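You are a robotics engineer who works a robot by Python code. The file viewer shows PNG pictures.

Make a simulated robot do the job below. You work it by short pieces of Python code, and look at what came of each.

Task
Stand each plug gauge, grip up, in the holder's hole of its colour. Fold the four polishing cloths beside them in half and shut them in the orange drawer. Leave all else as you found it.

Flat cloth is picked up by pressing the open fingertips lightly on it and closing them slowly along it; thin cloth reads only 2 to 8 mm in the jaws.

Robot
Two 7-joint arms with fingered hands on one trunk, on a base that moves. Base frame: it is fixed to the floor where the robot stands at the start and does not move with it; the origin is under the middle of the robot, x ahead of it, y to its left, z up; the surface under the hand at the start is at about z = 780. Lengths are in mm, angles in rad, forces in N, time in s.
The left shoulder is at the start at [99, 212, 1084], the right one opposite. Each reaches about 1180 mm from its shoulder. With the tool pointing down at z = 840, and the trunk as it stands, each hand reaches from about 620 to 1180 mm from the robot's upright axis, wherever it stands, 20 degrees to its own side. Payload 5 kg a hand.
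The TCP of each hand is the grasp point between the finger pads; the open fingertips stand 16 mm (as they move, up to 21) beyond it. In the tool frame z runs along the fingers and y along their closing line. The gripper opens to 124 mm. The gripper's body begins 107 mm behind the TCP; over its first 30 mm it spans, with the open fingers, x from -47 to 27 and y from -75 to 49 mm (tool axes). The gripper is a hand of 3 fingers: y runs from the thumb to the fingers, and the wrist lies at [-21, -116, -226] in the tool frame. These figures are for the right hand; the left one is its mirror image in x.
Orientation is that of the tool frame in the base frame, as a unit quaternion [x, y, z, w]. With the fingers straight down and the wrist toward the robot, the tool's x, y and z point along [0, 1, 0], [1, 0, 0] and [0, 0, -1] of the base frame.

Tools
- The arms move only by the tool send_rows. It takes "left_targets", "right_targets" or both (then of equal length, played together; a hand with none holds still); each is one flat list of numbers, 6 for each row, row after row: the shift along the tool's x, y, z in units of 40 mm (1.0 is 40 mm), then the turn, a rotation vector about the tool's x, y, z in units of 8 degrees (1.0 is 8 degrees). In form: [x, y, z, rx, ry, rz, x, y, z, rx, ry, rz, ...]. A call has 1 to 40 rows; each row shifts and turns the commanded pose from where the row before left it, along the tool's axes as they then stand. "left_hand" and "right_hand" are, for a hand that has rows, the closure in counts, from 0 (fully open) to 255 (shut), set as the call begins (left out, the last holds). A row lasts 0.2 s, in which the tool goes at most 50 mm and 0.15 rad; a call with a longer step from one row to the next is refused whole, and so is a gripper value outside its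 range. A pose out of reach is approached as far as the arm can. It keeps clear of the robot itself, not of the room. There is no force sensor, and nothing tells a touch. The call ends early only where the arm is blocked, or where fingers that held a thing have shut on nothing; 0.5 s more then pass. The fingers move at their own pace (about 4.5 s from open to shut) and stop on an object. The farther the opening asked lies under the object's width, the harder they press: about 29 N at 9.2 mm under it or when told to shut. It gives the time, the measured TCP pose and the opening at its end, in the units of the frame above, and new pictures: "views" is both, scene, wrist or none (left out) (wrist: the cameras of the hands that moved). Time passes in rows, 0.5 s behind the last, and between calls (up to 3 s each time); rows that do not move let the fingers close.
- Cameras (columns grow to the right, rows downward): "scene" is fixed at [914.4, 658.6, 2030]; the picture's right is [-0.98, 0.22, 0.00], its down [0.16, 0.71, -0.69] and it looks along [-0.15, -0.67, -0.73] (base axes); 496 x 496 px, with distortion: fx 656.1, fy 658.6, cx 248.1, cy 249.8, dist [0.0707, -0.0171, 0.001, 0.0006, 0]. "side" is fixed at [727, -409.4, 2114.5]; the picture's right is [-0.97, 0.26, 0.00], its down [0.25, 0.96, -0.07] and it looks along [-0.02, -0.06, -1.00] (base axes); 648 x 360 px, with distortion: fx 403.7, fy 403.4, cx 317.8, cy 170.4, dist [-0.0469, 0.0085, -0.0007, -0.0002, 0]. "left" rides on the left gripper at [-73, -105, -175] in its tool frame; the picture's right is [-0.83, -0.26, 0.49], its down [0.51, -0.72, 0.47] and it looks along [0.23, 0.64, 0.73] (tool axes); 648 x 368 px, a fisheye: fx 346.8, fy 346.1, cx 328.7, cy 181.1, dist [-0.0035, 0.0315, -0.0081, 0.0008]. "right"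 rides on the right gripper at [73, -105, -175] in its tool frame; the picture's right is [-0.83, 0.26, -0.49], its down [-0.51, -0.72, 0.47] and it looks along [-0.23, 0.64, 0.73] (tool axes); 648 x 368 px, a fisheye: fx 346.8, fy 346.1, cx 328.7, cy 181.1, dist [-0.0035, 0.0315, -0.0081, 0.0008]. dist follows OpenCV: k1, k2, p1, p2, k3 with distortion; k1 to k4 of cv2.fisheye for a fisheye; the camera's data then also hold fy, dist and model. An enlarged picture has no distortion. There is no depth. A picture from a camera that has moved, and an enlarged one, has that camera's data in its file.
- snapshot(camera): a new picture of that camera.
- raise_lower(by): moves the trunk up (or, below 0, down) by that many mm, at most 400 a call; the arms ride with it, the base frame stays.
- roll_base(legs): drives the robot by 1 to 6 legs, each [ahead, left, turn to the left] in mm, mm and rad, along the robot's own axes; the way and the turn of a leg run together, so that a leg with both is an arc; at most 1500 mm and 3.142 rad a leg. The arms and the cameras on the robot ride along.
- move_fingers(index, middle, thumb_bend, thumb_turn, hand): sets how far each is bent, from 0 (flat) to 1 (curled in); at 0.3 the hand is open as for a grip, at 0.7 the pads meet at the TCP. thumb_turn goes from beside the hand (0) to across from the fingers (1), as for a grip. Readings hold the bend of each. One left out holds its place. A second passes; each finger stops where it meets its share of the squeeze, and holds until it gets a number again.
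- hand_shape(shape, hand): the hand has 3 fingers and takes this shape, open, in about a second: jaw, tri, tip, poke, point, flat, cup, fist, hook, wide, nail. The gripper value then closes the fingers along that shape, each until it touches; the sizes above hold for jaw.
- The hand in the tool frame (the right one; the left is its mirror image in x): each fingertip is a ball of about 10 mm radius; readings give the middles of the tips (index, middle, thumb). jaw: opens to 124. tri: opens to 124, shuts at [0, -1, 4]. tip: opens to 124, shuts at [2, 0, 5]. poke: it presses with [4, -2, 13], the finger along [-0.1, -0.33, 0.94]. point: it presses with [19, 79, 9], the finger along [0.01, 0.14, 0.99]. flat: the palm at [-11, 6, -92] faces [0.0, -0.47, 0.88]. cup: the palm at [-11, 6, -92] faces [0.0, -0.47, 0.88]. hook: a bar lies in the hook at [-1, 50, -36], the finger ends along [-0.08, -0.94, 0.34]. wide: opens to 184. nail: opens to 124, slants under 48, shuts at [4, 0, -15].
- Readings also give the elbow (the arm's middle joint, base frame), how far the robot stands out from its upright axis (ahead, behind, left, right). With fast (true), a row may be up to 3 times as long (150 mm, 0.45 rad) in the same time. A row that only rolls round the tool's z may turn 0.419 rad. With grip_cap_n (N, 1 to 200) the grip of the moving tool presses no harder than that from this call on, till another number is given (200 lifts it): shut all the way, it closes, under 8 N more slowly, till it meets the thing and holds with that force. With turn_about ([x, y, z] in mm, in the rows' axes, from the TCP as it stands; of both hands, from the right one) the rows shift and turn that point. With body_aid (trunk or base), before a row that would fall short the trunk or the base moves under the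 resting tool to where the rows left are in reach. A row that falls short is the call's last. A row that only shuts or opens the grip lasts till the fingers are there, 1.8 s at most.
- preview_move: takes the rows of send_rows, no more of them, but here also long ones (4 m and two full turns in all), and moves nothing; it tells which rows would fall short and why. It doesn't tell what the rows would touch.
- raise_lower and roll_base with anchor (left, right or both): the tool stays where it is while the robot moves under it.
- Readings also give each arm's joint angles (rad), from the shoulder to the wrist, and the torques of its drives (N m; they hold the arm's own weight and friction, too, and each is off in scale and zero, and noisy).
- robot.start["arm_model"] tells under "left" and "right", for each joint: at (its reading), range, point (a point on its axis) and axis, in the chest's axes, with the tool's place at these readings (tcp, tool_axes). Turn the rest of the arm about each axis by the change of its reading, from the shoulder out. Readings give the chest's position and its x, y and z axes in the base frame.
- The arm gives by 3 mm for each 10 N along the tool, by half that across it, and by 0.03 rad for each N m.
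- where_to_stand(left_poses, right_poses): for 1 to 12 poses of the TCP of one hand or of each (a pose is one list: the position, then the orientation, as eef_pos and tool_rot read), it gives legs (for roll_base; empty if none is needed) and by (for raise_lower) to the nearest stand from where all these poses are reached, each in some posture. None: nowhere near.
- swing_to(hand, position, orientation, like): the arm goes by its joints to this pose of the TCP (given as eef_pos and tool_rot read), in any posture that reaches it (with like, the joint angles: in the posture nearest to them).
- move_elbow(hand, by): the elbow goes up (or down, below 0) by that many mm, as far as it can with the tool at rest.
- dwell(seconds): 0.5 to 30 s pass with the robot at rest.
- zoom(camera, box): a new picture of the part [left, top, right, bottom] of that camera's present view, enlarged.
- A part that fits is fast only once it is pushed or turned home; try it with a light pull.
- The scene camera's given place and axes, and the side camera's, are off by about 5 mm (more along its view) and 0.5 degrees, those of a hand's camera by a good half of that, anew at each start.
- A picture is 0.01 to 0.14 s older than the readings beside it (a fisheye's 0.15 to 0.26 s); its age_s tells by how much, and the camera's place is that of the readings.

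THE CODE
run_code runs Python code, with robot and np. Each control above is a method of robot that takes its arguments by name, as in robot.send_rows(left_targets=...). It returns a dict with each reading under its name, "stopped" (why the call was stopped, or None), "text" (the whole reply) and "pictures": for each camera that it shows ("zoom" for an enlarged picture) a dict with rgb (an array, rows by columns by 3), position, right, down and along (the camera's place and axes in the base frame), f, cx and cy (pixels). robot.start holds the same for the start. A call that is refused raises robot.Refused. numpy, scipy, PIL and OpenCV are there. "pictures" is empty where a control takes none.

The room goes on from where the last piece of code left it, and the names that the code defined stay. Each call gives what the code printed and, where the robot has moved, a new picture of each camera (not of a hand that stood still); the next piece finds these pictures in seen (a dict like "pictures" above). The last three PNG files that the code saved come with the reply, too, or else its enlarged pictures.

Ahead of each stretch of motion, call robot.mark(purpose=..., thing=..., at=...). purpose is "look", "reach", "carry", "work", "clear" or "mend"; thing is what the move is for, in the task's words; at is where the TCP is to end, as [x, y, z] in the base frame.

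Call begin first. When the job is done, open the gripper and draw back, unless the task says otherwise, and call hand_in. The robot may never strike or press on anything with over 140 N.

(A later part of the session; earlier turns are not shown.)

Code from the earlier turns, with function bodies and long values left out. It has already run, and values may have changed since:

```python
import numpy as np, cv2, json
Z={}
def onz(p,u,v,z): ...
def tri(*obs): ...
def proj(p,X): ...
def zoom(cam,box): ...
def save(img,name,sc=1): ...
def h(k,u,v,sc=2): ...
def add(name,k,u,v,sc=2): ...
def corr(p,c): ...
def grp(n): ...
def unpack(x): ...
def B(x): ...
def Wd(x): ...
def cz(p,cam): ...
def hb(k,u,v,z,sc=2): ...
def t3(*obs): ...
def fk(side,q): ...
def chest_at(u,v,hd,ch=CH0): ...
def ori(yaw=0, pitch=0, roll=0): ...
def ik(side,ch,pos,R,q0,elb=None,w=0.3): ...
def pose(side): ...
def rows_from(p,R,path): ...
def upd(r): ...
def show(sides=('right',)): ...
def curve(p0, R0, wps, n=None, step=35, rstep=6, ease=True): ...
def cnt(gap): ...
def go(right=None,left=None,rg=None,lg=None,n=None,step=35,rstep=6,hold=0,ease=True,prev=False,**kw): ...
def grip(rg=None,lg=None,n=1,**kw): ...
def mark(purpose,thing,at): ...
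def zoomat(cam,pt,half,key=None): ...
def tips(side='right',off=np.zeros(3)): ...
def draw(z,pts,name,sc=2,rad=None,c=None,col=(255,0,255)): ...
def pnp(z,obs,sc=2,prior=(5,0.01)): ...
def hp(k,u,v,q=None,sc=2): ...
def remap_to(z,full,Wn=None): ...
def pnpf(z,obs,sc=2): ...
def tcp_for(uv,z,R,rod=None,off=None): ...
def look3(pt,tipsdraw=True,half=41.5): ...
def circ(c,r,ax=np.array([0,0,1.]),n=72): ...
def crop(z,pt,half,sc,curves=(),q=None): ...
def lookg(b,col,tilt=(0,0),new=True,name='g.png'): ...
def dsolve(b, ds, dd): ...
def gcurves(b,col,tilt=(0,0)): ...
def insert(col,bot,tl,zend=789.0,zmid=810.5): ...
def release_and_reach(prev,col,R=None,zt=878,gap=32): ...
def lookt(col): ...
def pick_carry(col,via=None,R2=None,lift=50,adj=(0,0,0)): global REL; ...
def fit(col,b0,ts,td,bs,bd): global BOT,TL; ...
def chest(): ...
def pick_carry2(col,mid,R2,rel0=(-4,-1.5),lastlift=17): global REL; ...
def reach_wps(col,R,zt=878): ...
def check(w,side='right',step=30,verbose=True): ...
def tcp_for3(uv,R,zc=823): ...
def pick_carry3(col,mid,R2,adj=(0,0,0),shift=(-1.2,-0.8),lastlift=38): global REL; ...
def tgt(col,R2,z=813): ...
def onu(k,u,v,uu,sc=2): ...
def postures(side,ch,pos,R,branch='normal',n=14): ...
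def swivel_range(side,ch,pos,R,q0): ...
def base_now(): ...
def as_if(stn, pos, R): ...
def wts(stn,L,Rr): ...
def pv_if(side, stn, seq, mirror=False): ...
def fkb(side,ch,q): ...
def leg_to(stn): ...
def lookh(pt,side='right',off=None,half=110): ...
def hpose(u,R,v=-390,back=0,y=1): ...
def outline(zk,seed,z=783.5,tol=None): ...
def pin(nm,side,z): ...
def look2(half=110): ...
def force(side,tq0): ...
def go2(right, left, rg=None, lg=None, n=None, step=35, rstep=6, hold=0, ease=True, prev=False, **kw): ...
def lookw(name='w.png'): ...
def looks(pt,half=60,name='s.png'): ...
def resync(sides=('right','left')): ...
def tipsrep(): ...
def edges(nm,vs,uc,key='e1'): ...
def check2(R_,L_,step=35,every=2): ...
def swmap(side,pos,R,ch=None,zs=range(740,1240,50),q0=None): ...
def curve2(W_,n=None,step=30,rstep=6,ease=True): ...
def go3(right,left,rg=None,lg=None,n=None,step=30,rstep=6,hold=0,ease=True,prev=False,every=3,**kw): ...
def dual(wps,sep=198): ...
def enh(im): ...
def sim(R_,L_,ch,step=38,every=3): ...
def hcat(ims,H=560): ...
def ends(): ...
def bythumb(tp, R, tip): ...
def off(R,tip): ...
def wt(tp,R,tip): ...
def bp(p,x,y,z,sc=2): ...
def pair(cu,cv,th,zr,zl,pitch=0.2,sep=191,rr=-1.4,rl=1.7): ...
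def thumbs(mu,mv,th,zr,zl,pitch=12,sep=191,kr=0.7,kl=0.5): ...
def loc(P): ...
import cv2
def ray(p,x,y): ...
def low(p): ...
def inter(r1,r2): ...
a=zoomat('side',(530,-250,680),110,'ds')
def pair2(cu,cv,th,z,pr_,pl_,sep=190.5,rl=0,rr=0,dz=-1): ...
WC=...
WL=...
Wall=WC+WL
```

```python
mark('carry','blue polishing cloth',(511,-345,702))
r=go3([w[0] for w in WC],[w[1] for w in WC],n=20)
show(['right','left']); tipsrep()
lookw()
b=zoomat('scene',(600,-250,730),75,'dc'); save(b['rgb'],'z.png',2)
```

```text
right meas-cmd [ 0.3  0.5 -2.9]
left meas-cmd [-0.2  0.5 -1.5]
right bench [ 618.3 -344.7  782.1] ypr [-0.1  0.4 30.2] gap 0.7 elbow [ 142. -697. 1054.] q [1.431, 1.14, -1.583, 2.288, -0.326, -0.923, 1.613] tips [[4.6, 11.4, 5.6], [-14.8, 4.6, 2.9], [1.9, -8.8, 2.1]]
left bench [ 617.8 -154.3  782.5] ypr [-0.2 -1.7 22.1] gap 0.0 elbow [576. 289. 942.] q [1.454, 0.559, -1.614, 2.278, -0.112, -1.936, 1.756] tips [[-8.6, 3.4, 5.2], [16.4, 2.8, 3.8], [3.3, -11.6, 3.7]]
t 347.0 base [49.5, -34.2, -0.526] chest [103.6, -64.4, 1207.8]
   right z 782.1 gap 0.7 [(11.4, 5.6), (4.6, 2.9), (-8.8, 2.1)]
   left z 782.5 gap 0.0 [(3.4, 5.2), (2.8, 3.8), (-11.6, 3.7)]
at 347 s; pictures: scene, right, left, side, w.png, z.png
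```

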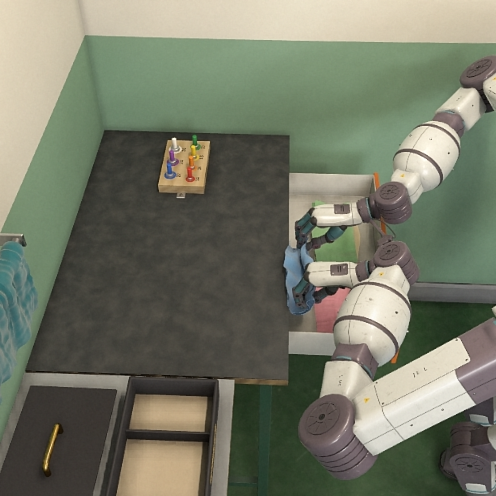

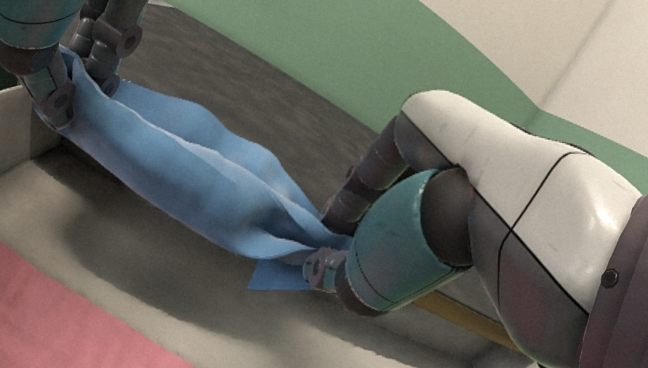

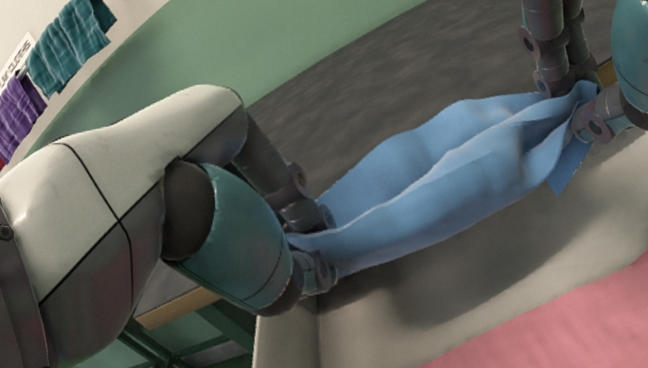

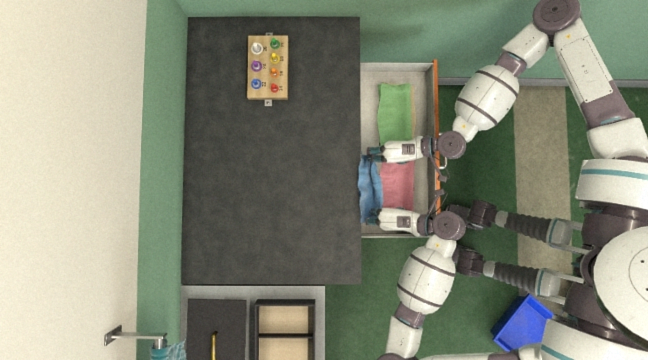

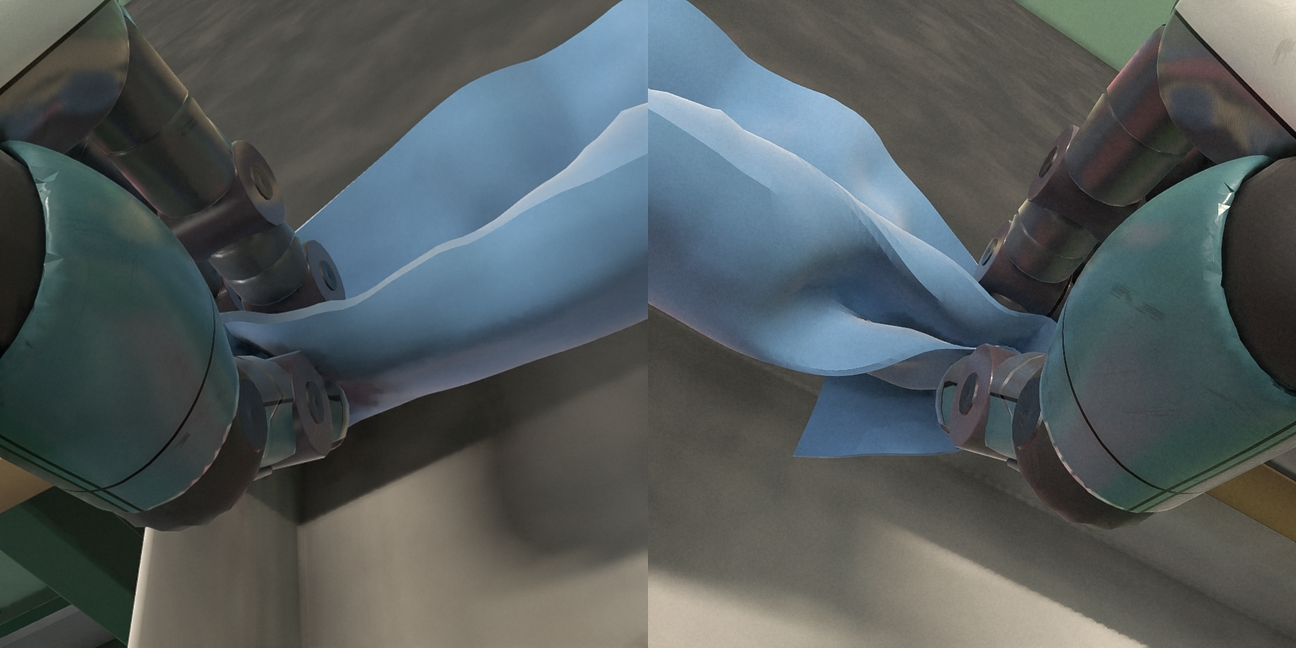

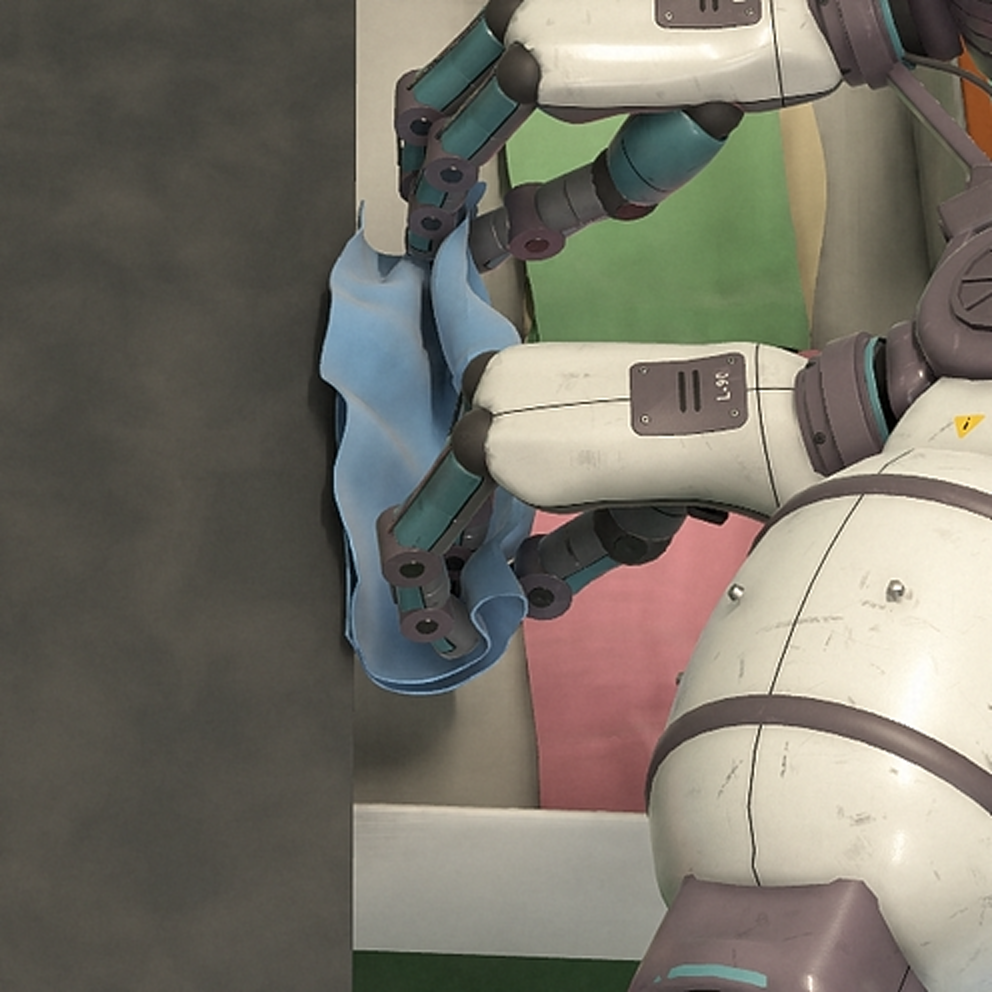

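```python
WL1=[pair2(605,-250,0,762,30,22,rl=-2),pair2(570,-250,0,744,26,20,rl=-2)]
r=go3([w[0] for w in WL1],[w[1] for w in WL1],n=7)
show(['right','left']); tipsrep()
lookw()
b=zoomat('scene',(590,-250,700),65,'dc'); save(b['rgb'],'z.png',2)
a=zoomat('side',(560,-250,690),90,'ds'); save(a['rgb'],'z2.png',2)
```

```text
right meas-cmd [ 0.8  0.8 -2.1]
left meas-cmd [ 0.  -0.5 -1.2]
right bench [ 570.8 -344.4  741.9] ypr [-0.1  0.1 26.3] gap 0.7 elbow [ 123. -699. 1052.] q [1.379, 1.169, -1.639, 2.311, -0.372, -0.934, 1.634] tips [[4.6, 11.4, 5.6], [-14.8, 4.6, 2.9], [1.9, -8.8, 2.1]]
left bench [ 570.  -155.3  741.8] ypr [-0.2 -1.7 20.4] gap 0.0 elbow [558. 279. 914.] q [1.388, 0.524, -1.686, 2.274, -0.173, -1.969, 1.812] tips [[-8.6, 3.4, 5.2], [16.4, 2.8, 3.8], [3.3, -11.6, 3.7]]
t 348.9 base [49.5, -34.2, -0.526] chest [103.4, -64.5, 1208.8]
   right z 741.9 gap 0.7 [(11.4, 5.6), (4.6, 2.9), (-8.8, 2.1)]
   left z 741.8 gap 0.0 [(3.4, 5.2), (2.8, 3.8), (-11.6, 3.7)]
at 349 s; pictures: scene, right, left, side, w.png, z.png, z2.png
```

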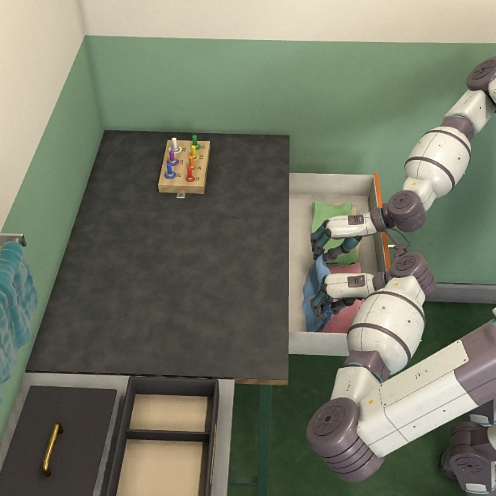

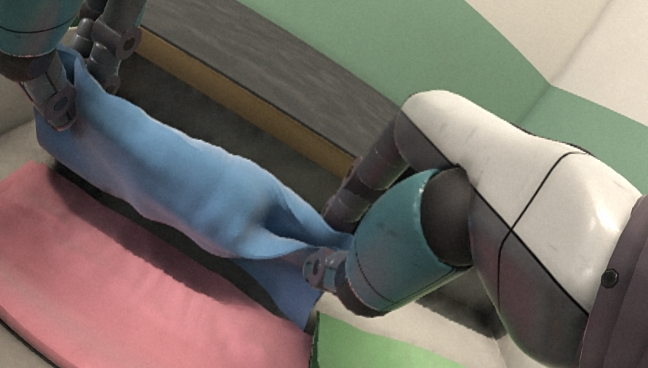

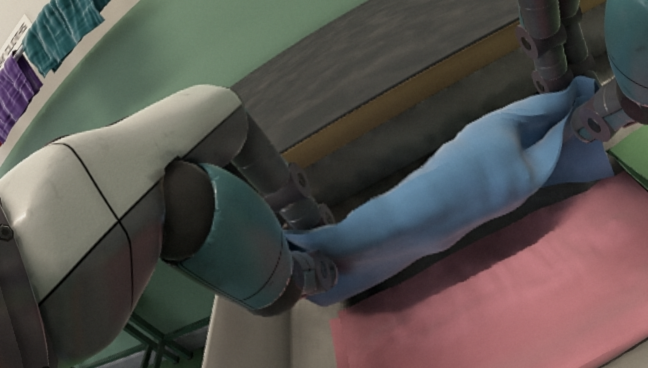

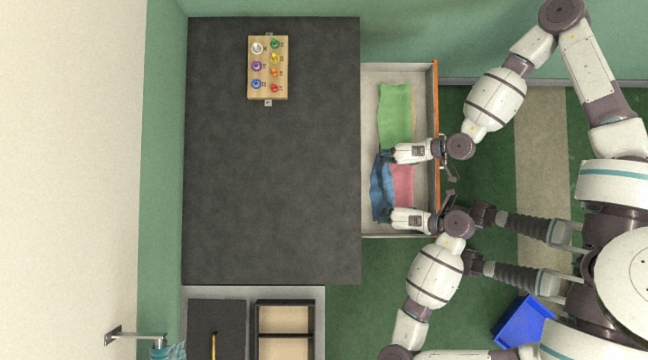

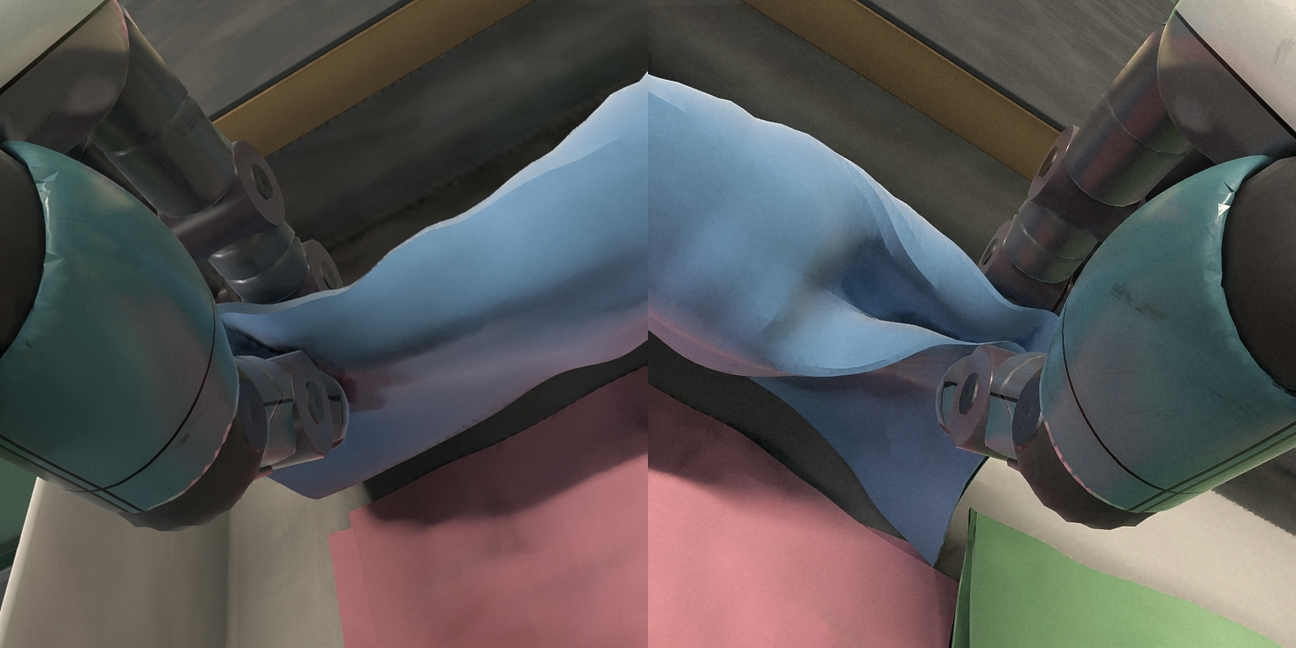

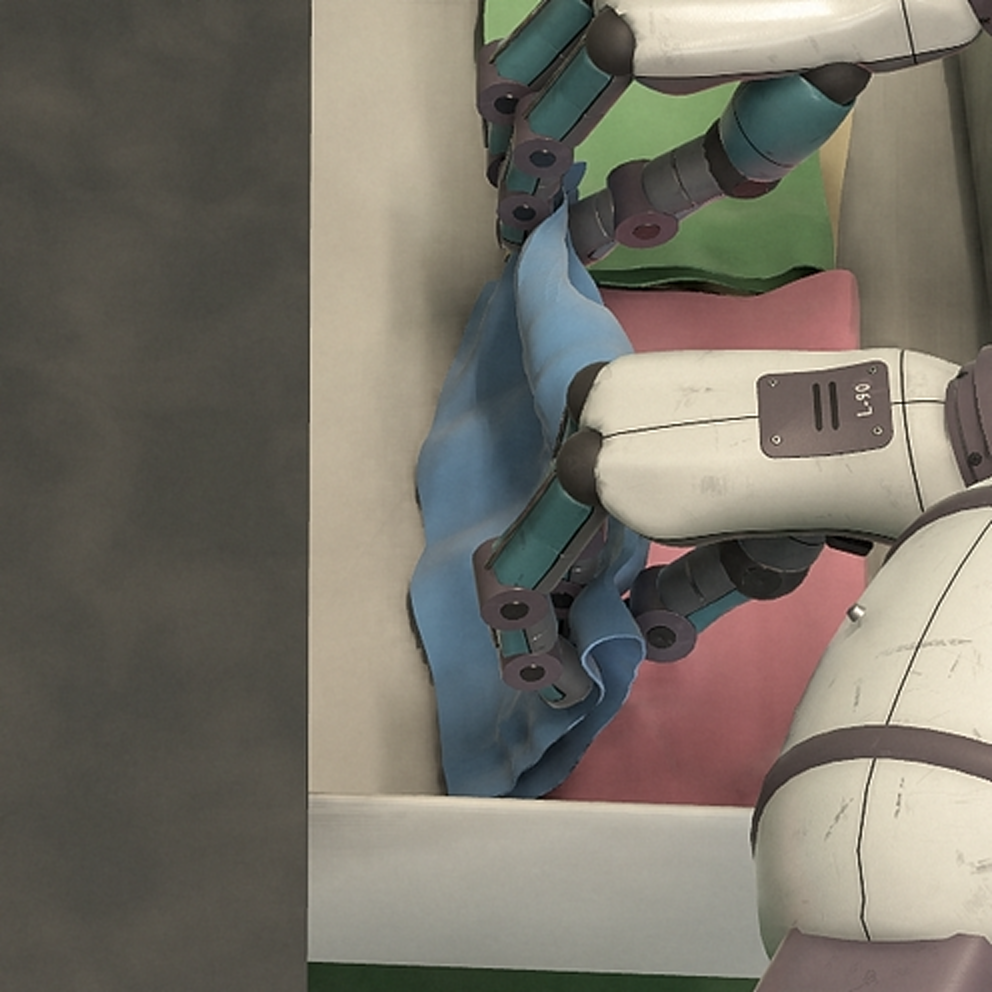

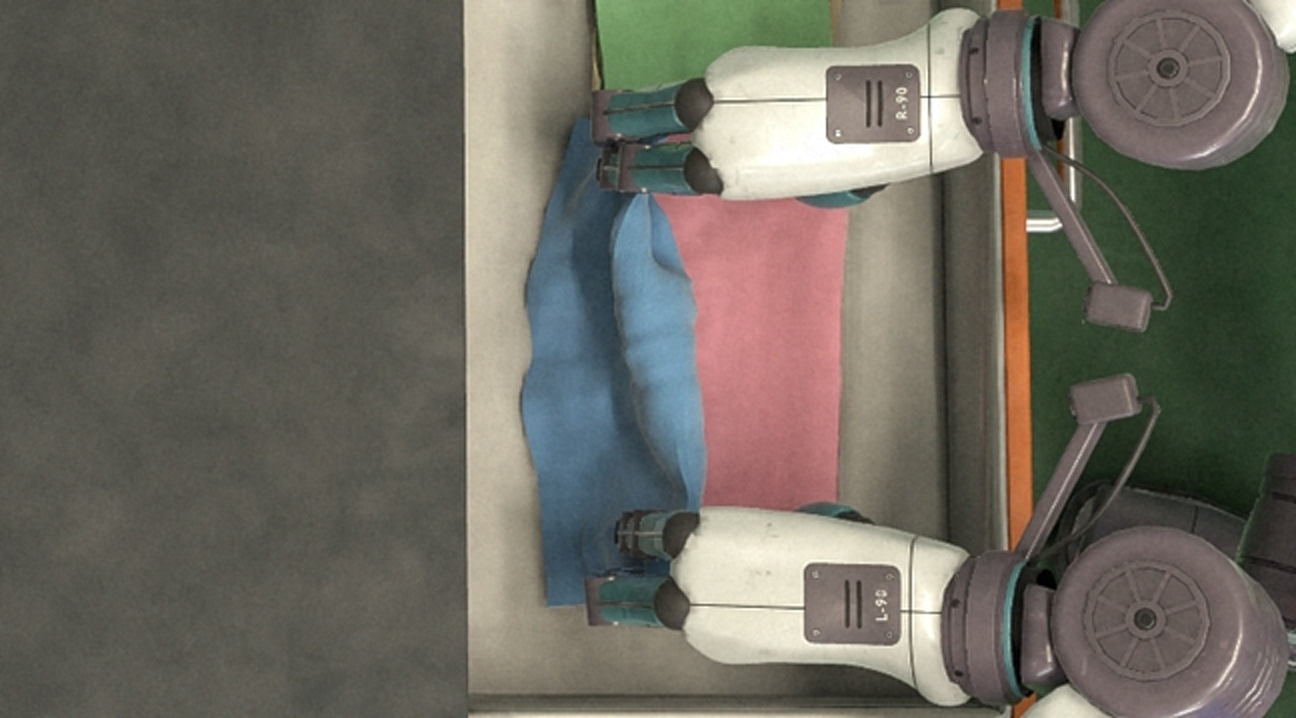

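```python
WL2=[pair2(548,-250,0,735,20,16,rl=-2),pair2(526,-250,0,718,14,12,rl=-2),pair2(513,-250,0,703,10,10,rl=-2)]
r=go3([w[0] for w in WL2],[w[1] for w in WL2],n=8)
show(['right','left']); tipsrep()
lookw()
b=zoomat('scene',(560,-250,690),65,'dc'); save(b['rgb'],'z.png',2)
a=zoomat('side',(540,-250,690),90,'ds'); save(a['rgb'],'z2.png',2)
```

```text
right meas-cmd [ 0.4  0.9 -3.4]
left meas-cmd [-0.1  0.4 -1.8]
right bench [ 513.4 -344.4  699.6] ypr [-0.3  0.1 10.1] gap 0.7 elbow [ 121. -703. 1062.] q [1.424, 1.187, -1.681, 2.34, -0.019, -0.958, 1.44] tips [[4.6, 11.4, 5.6], [-14.8, 4.6, 2.9], [1.9, -8.8, 2.1]]
left bench [ 512.9 -154.3  700.2] ypr [-0.  -1.7 10.1] gap 0.0 elbow [533. 280. 883.] q [1.295, 0.511, -1.655, 2.285, -0.072, -1.953, 1.836] tips [[-8.6, 3.4, 5.2], [16.4, 2.8, 3.8], [3.3, -11.6, 3.7]]
t 351.1 base [49.5, -34.2, -0.528] chest [103.8, -64.4, 1207.2]
   right z 699.6 gap 0.7 [(11.4, 5.6), (4.6, 2.9), (-8.8, 2.1)]
   left z 700.2 gap 0.0 [(3.4, 5.2), (2.8, 3.8), (-11.6, 3.7)]
at 351 s; pictures: scene, right, left, side, w.png, z.png, z2.png
```

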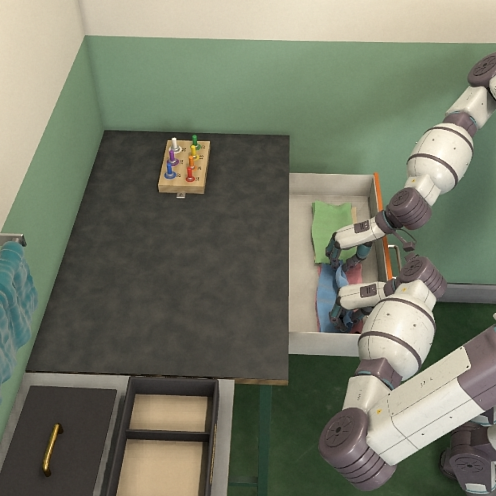

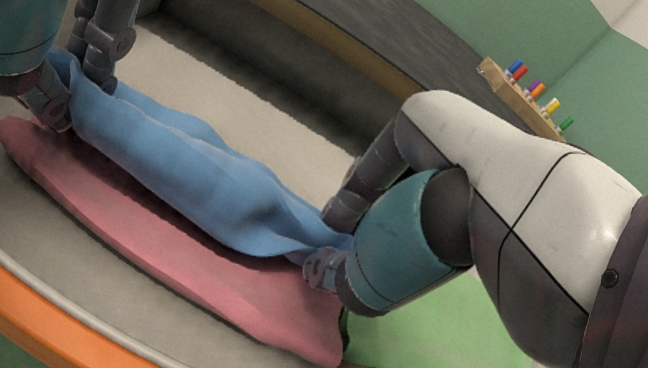

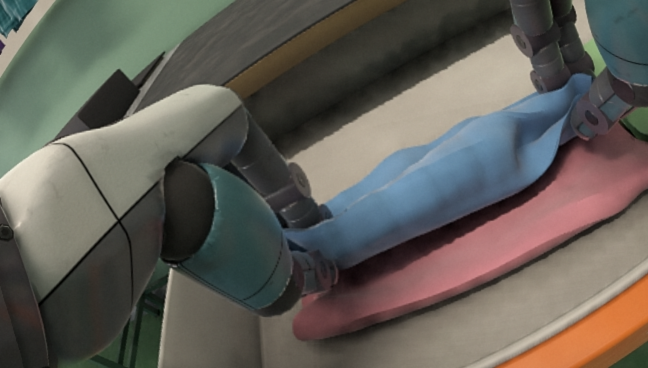

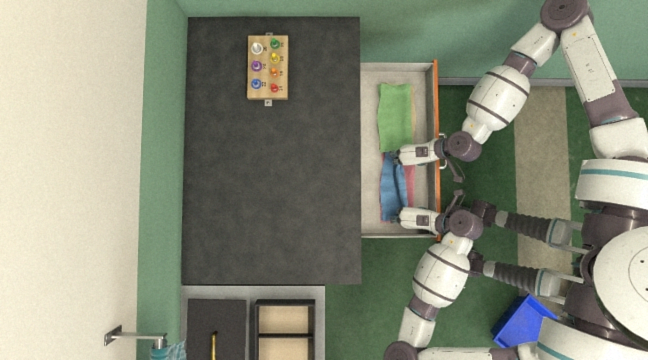

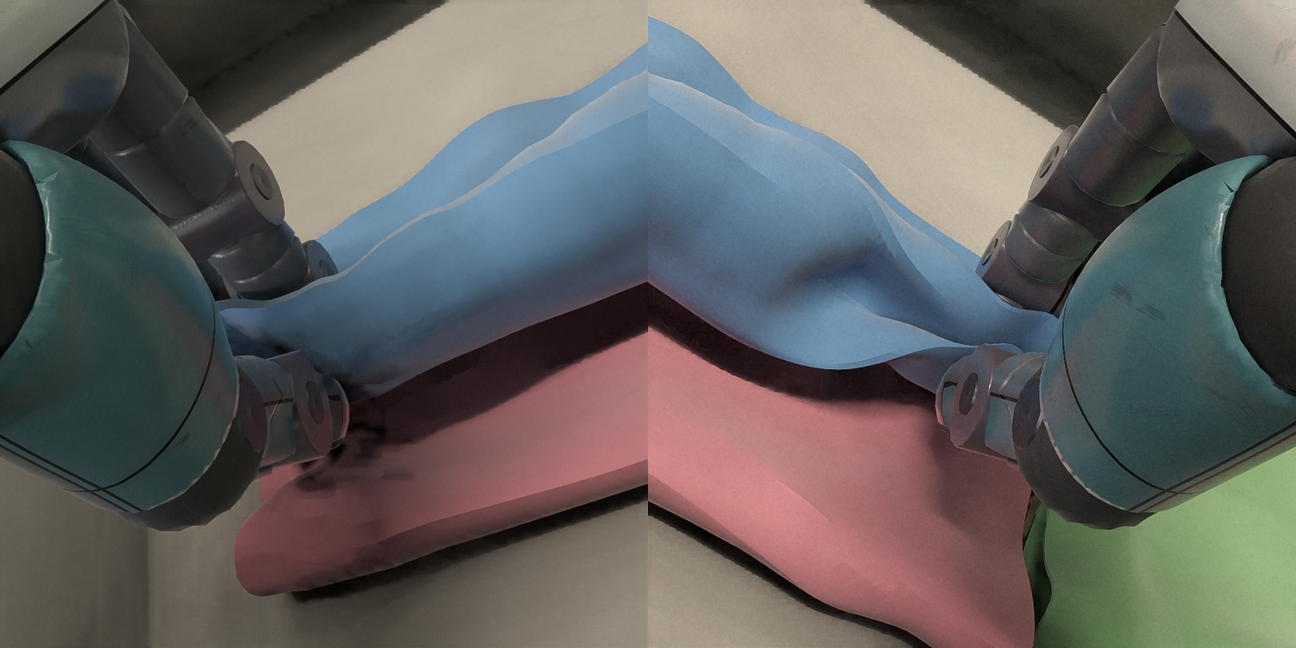

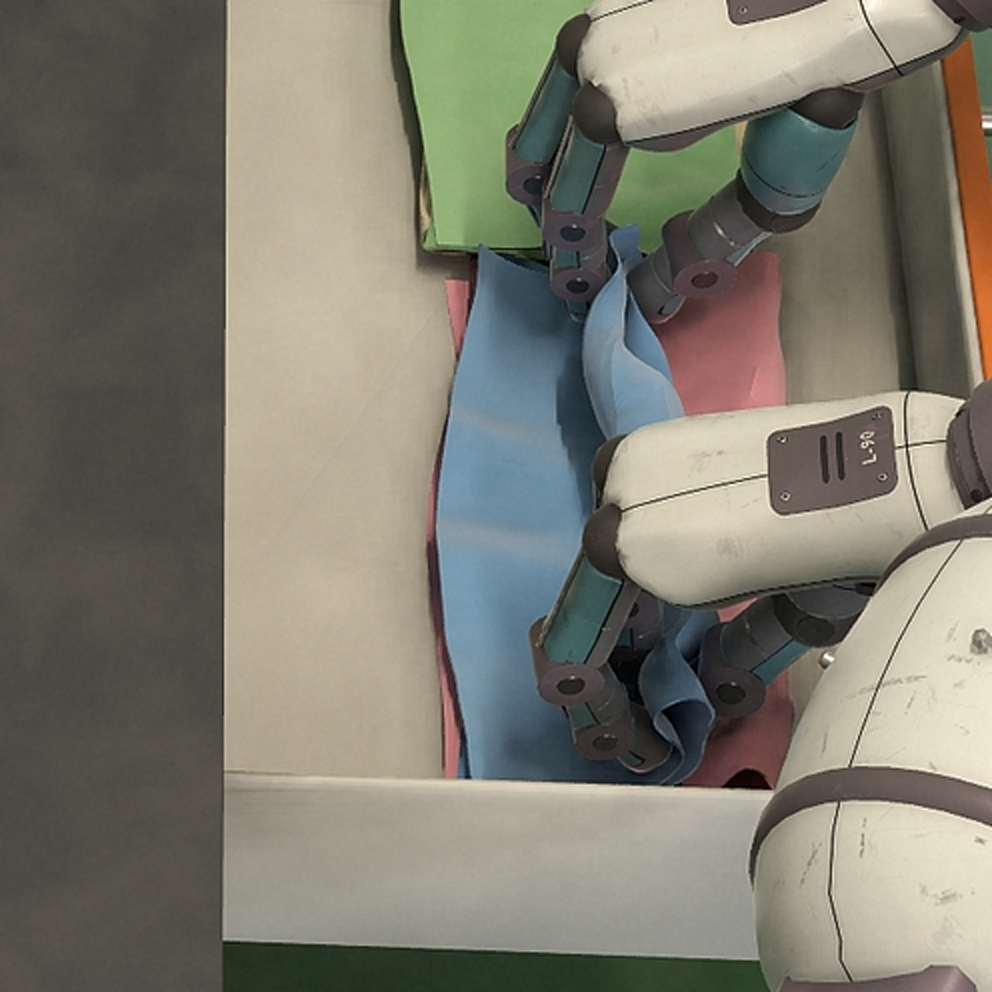

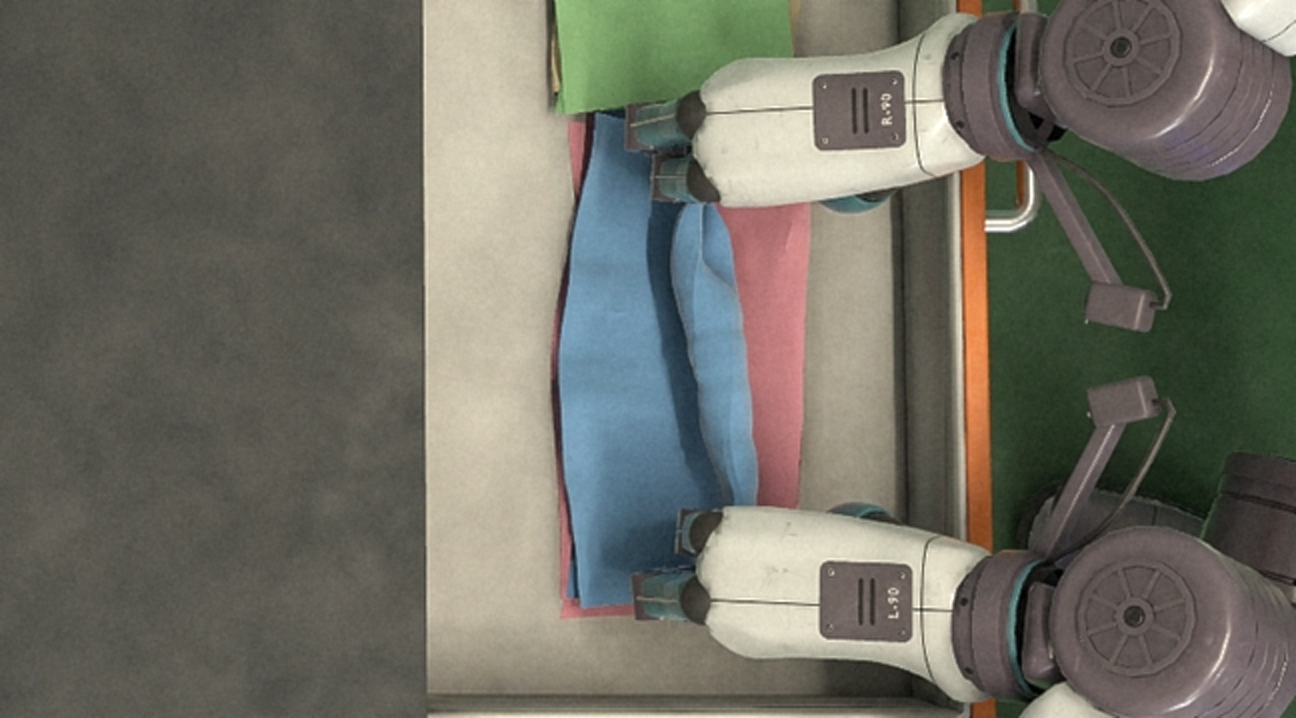

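```python
b=zoomat('scene',(560,-365,685),22,'dc'); a=zoomat('side',(560,-360,685),40,'ds')
c=robot.zoom(camera='right',box=[250,215,380,330])['pictures']['zoom']['rgb']
d=robot.zoom(camera='left',box=[500,60,640,190])['pictures']['zoom']['rgb']
hcat([b['rgb'].astype(np.uint8),a['rgb'].astype(np.uint8)],700).save('z.png'); hcat([c,d],700).save('z2.png')
```

```text
at 351 s; pictures: z.png, z2.png
```

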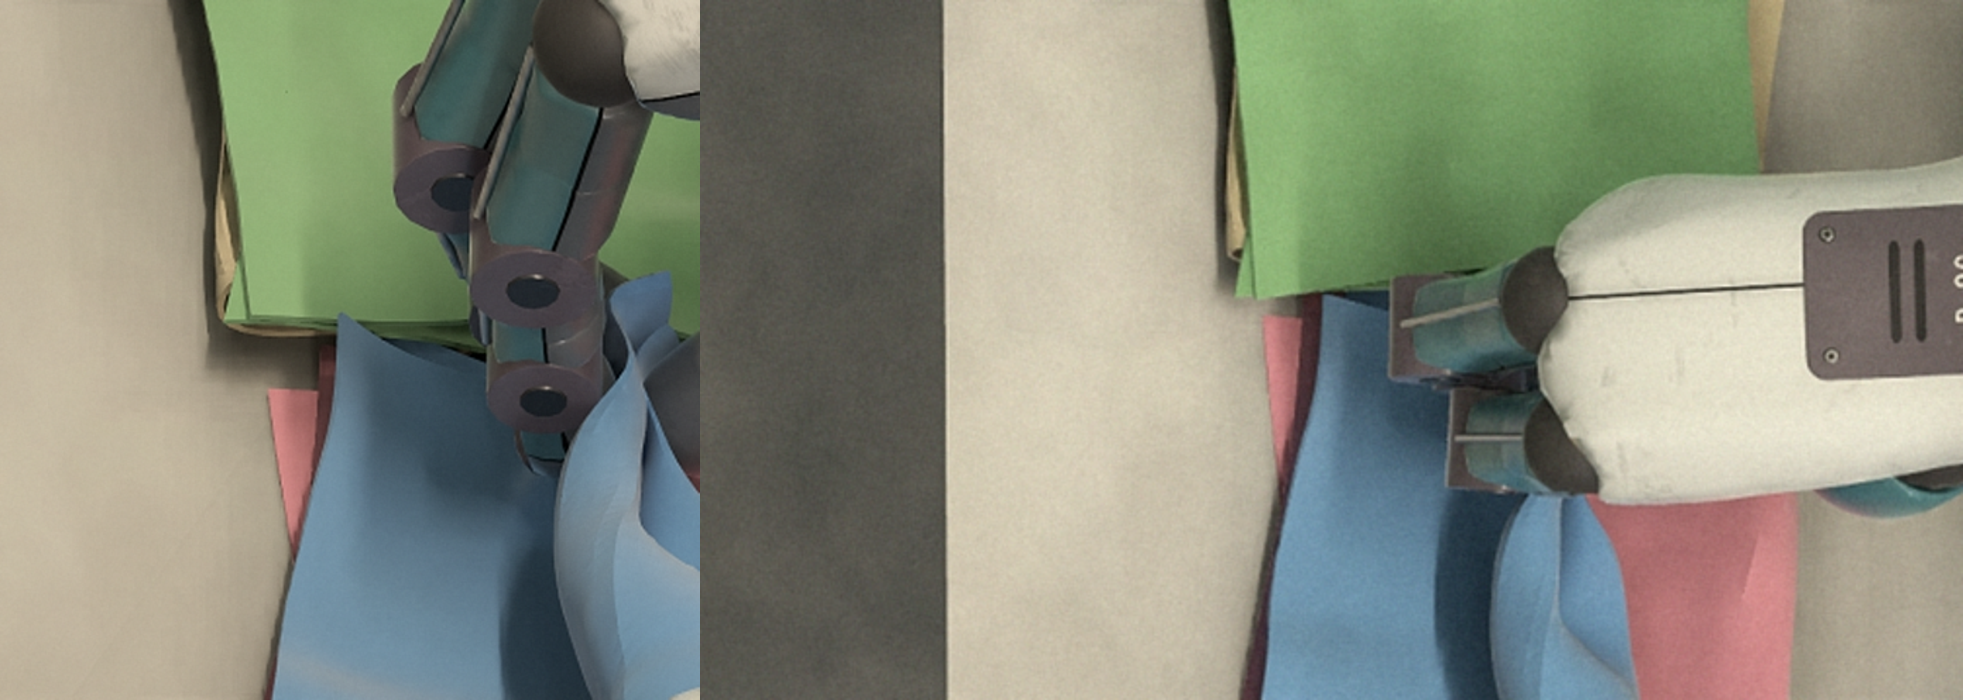

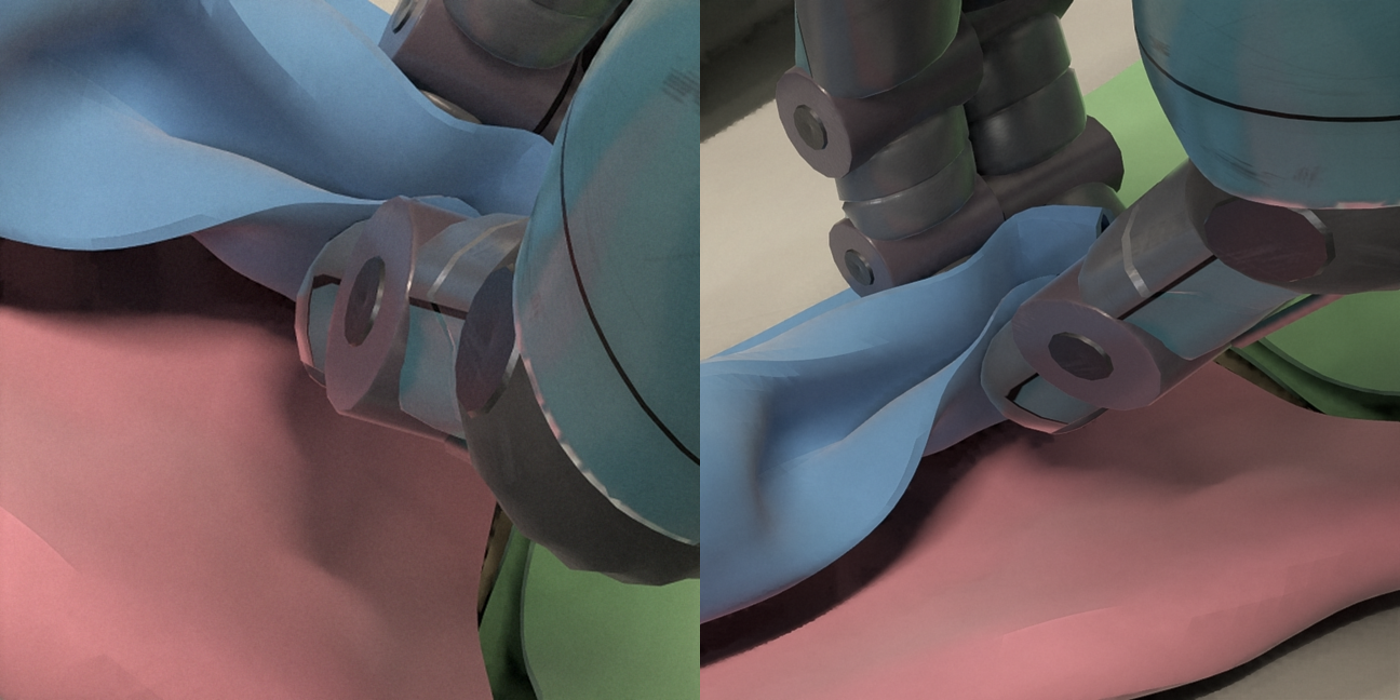

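```python
mark('clear','blue polishing cloth',(496,-345,790))
W=[pair2(494,-250,0,709,8,8,rl=-2)]
r=go3([w[0] for w in W],[w[1] for w in W],rg=cnt(48),lg=cnt(48),n=8,ease=False)
tipsrep()
W=[pair2(495,-250,0,735,7,7,rl=-2),pair2(510,-250,0,770,5,5,rl=-2,sep=196)]
sim([w[0] for w in W],[w[1] for w in W],chest(),every=2)
lookw()
b=zoomat('scene',(540,-250,690),65,'dc'); save(b['rgb'],'z.png',2)
```

```text
right meas-cmd [ 0.6  1.3 -2.7]
left meas-cmd [ 0.2  0.5 -1.4]
   right z 706.3 gap 46.7 [(33.4, 5.0), (33.9, 4.3), (-34.9, 4.3)]
   left z 706.6 gap 47.3 [(34.3, 4.7), (34.6, 4.5), (-35.4, 4.0)]
r 0 [ 495. -345.  728.] [ 1.47  1.23 -1.67  2.41  0.1  -0.99  1.37] 0.0 [ 109. -709. 1082.]
r 2 [ 510. -348.  770.] [ 1.57  1.24 -1.64  2.44  0.3  -1.03  1.28] 0.0 [ 119. -712. 1100.]
l 0 [ 495. -155.  727.] [ 1.05  0.48 -1.39  2.35 -0.19 -1.99  1.57] 0.0 [458. 288. 821.]
l 2 [ 510. -152.  769.] [ 0.81  0.36 -1.03  2.39 -0.3  -1.99  1.19] 0.0 [366. 262. 763.]
at 353 s; pictures: scene, right, left, side, w.png, z.png
```

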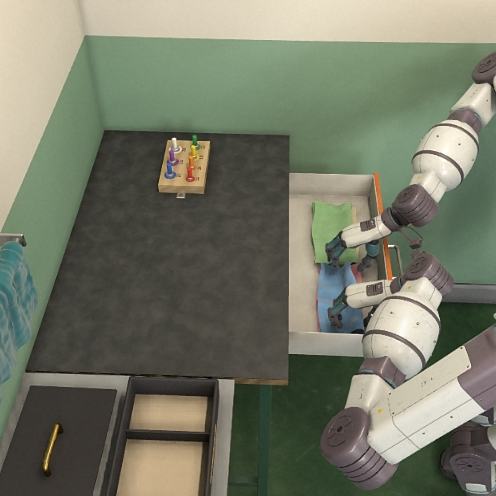

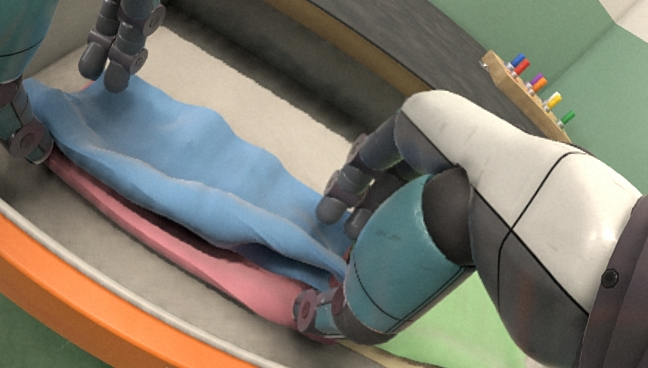

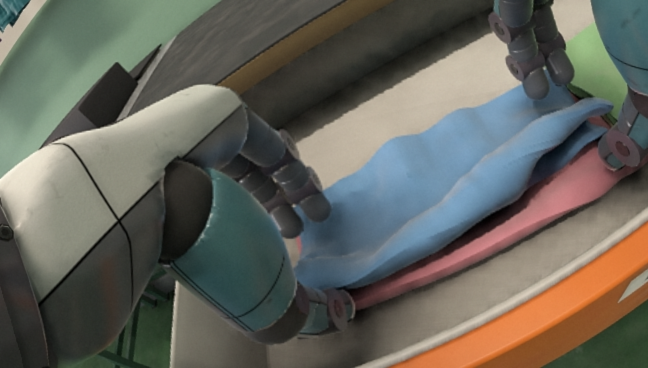

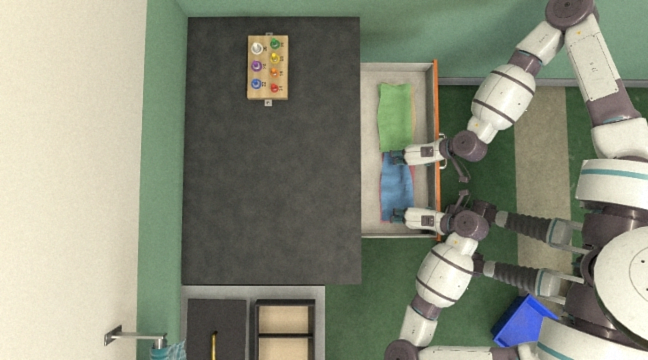

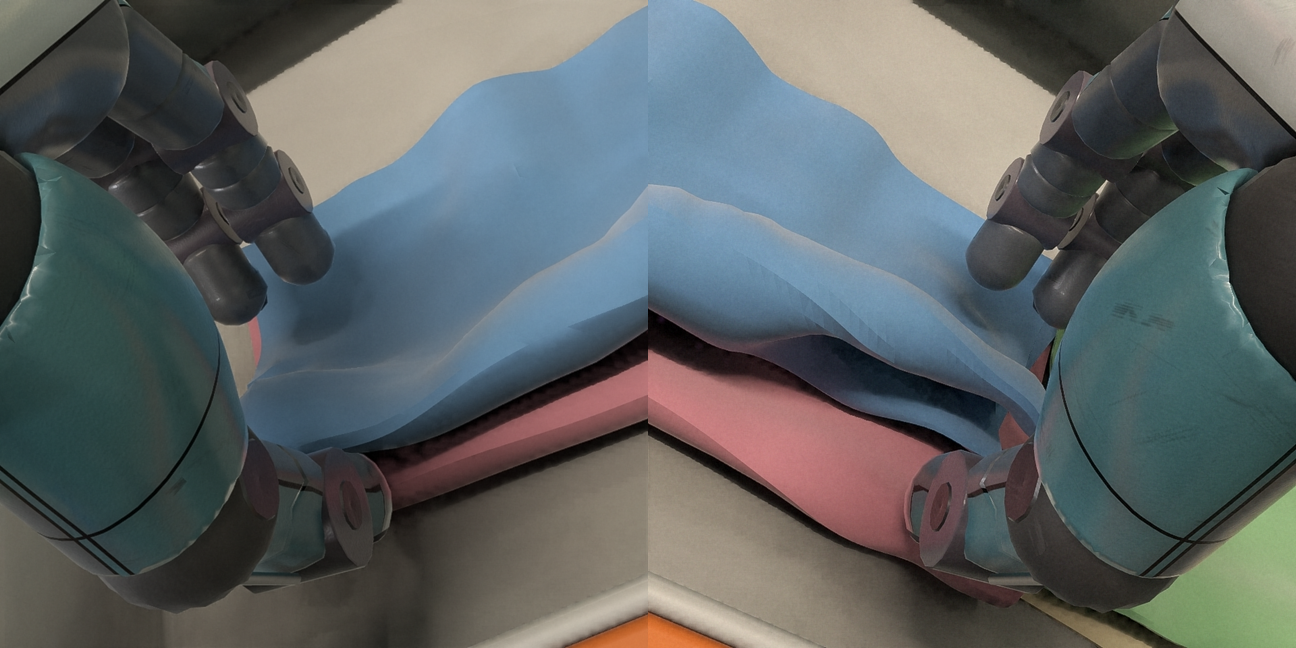

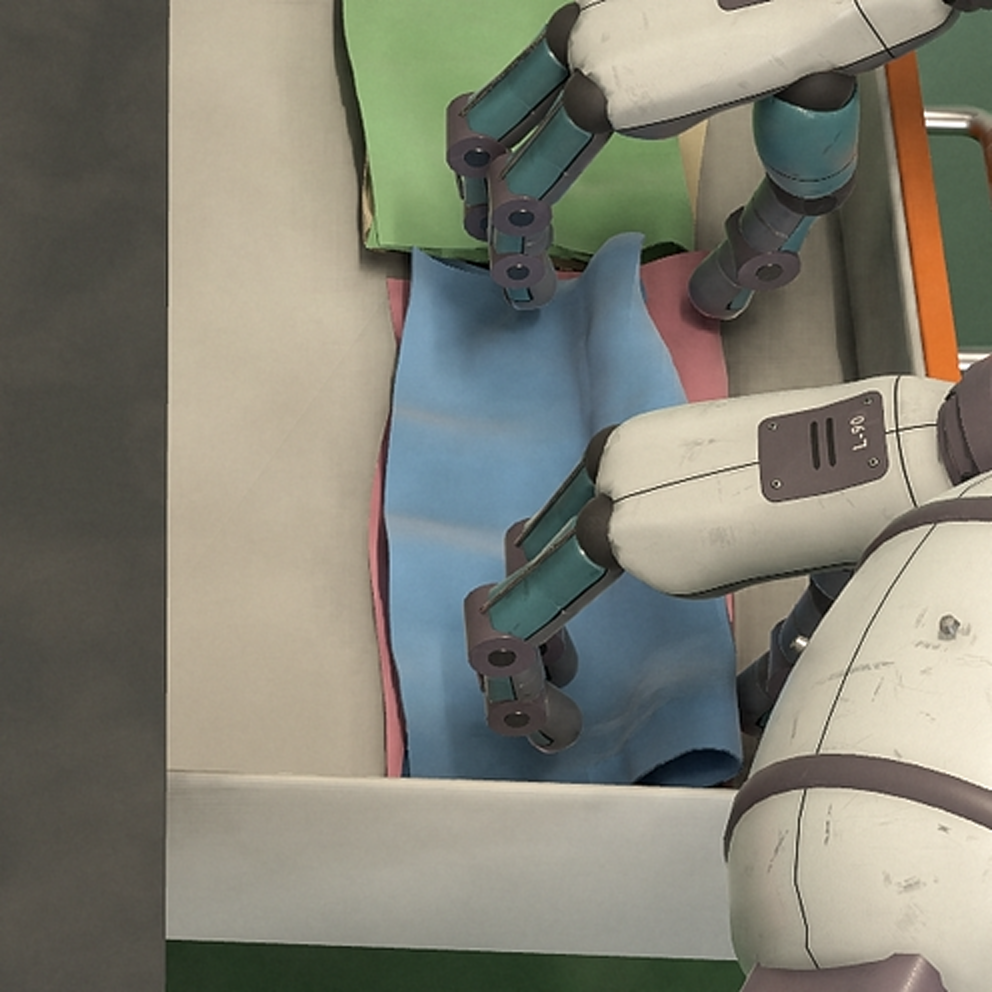

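```python
zl=robot.zoom(camera='left',box=[520,50,648,190])['pictures']['zoom']
zs=zoomat('scene',(500,-350,700),25,'dc')
hcat([zl['rgb'].astype(np.uint8),zs['rgb'].astype(np.uint8)],992).save('z.png'); print(zl['rgb'].shape)
a=zoomat('side',(530,-250,690),80,'ds'); save(a['rgb'],'z2.png',2)
```

```text
(648, 648, 3)
at 353 s; pictures: z.png, z2.png
```

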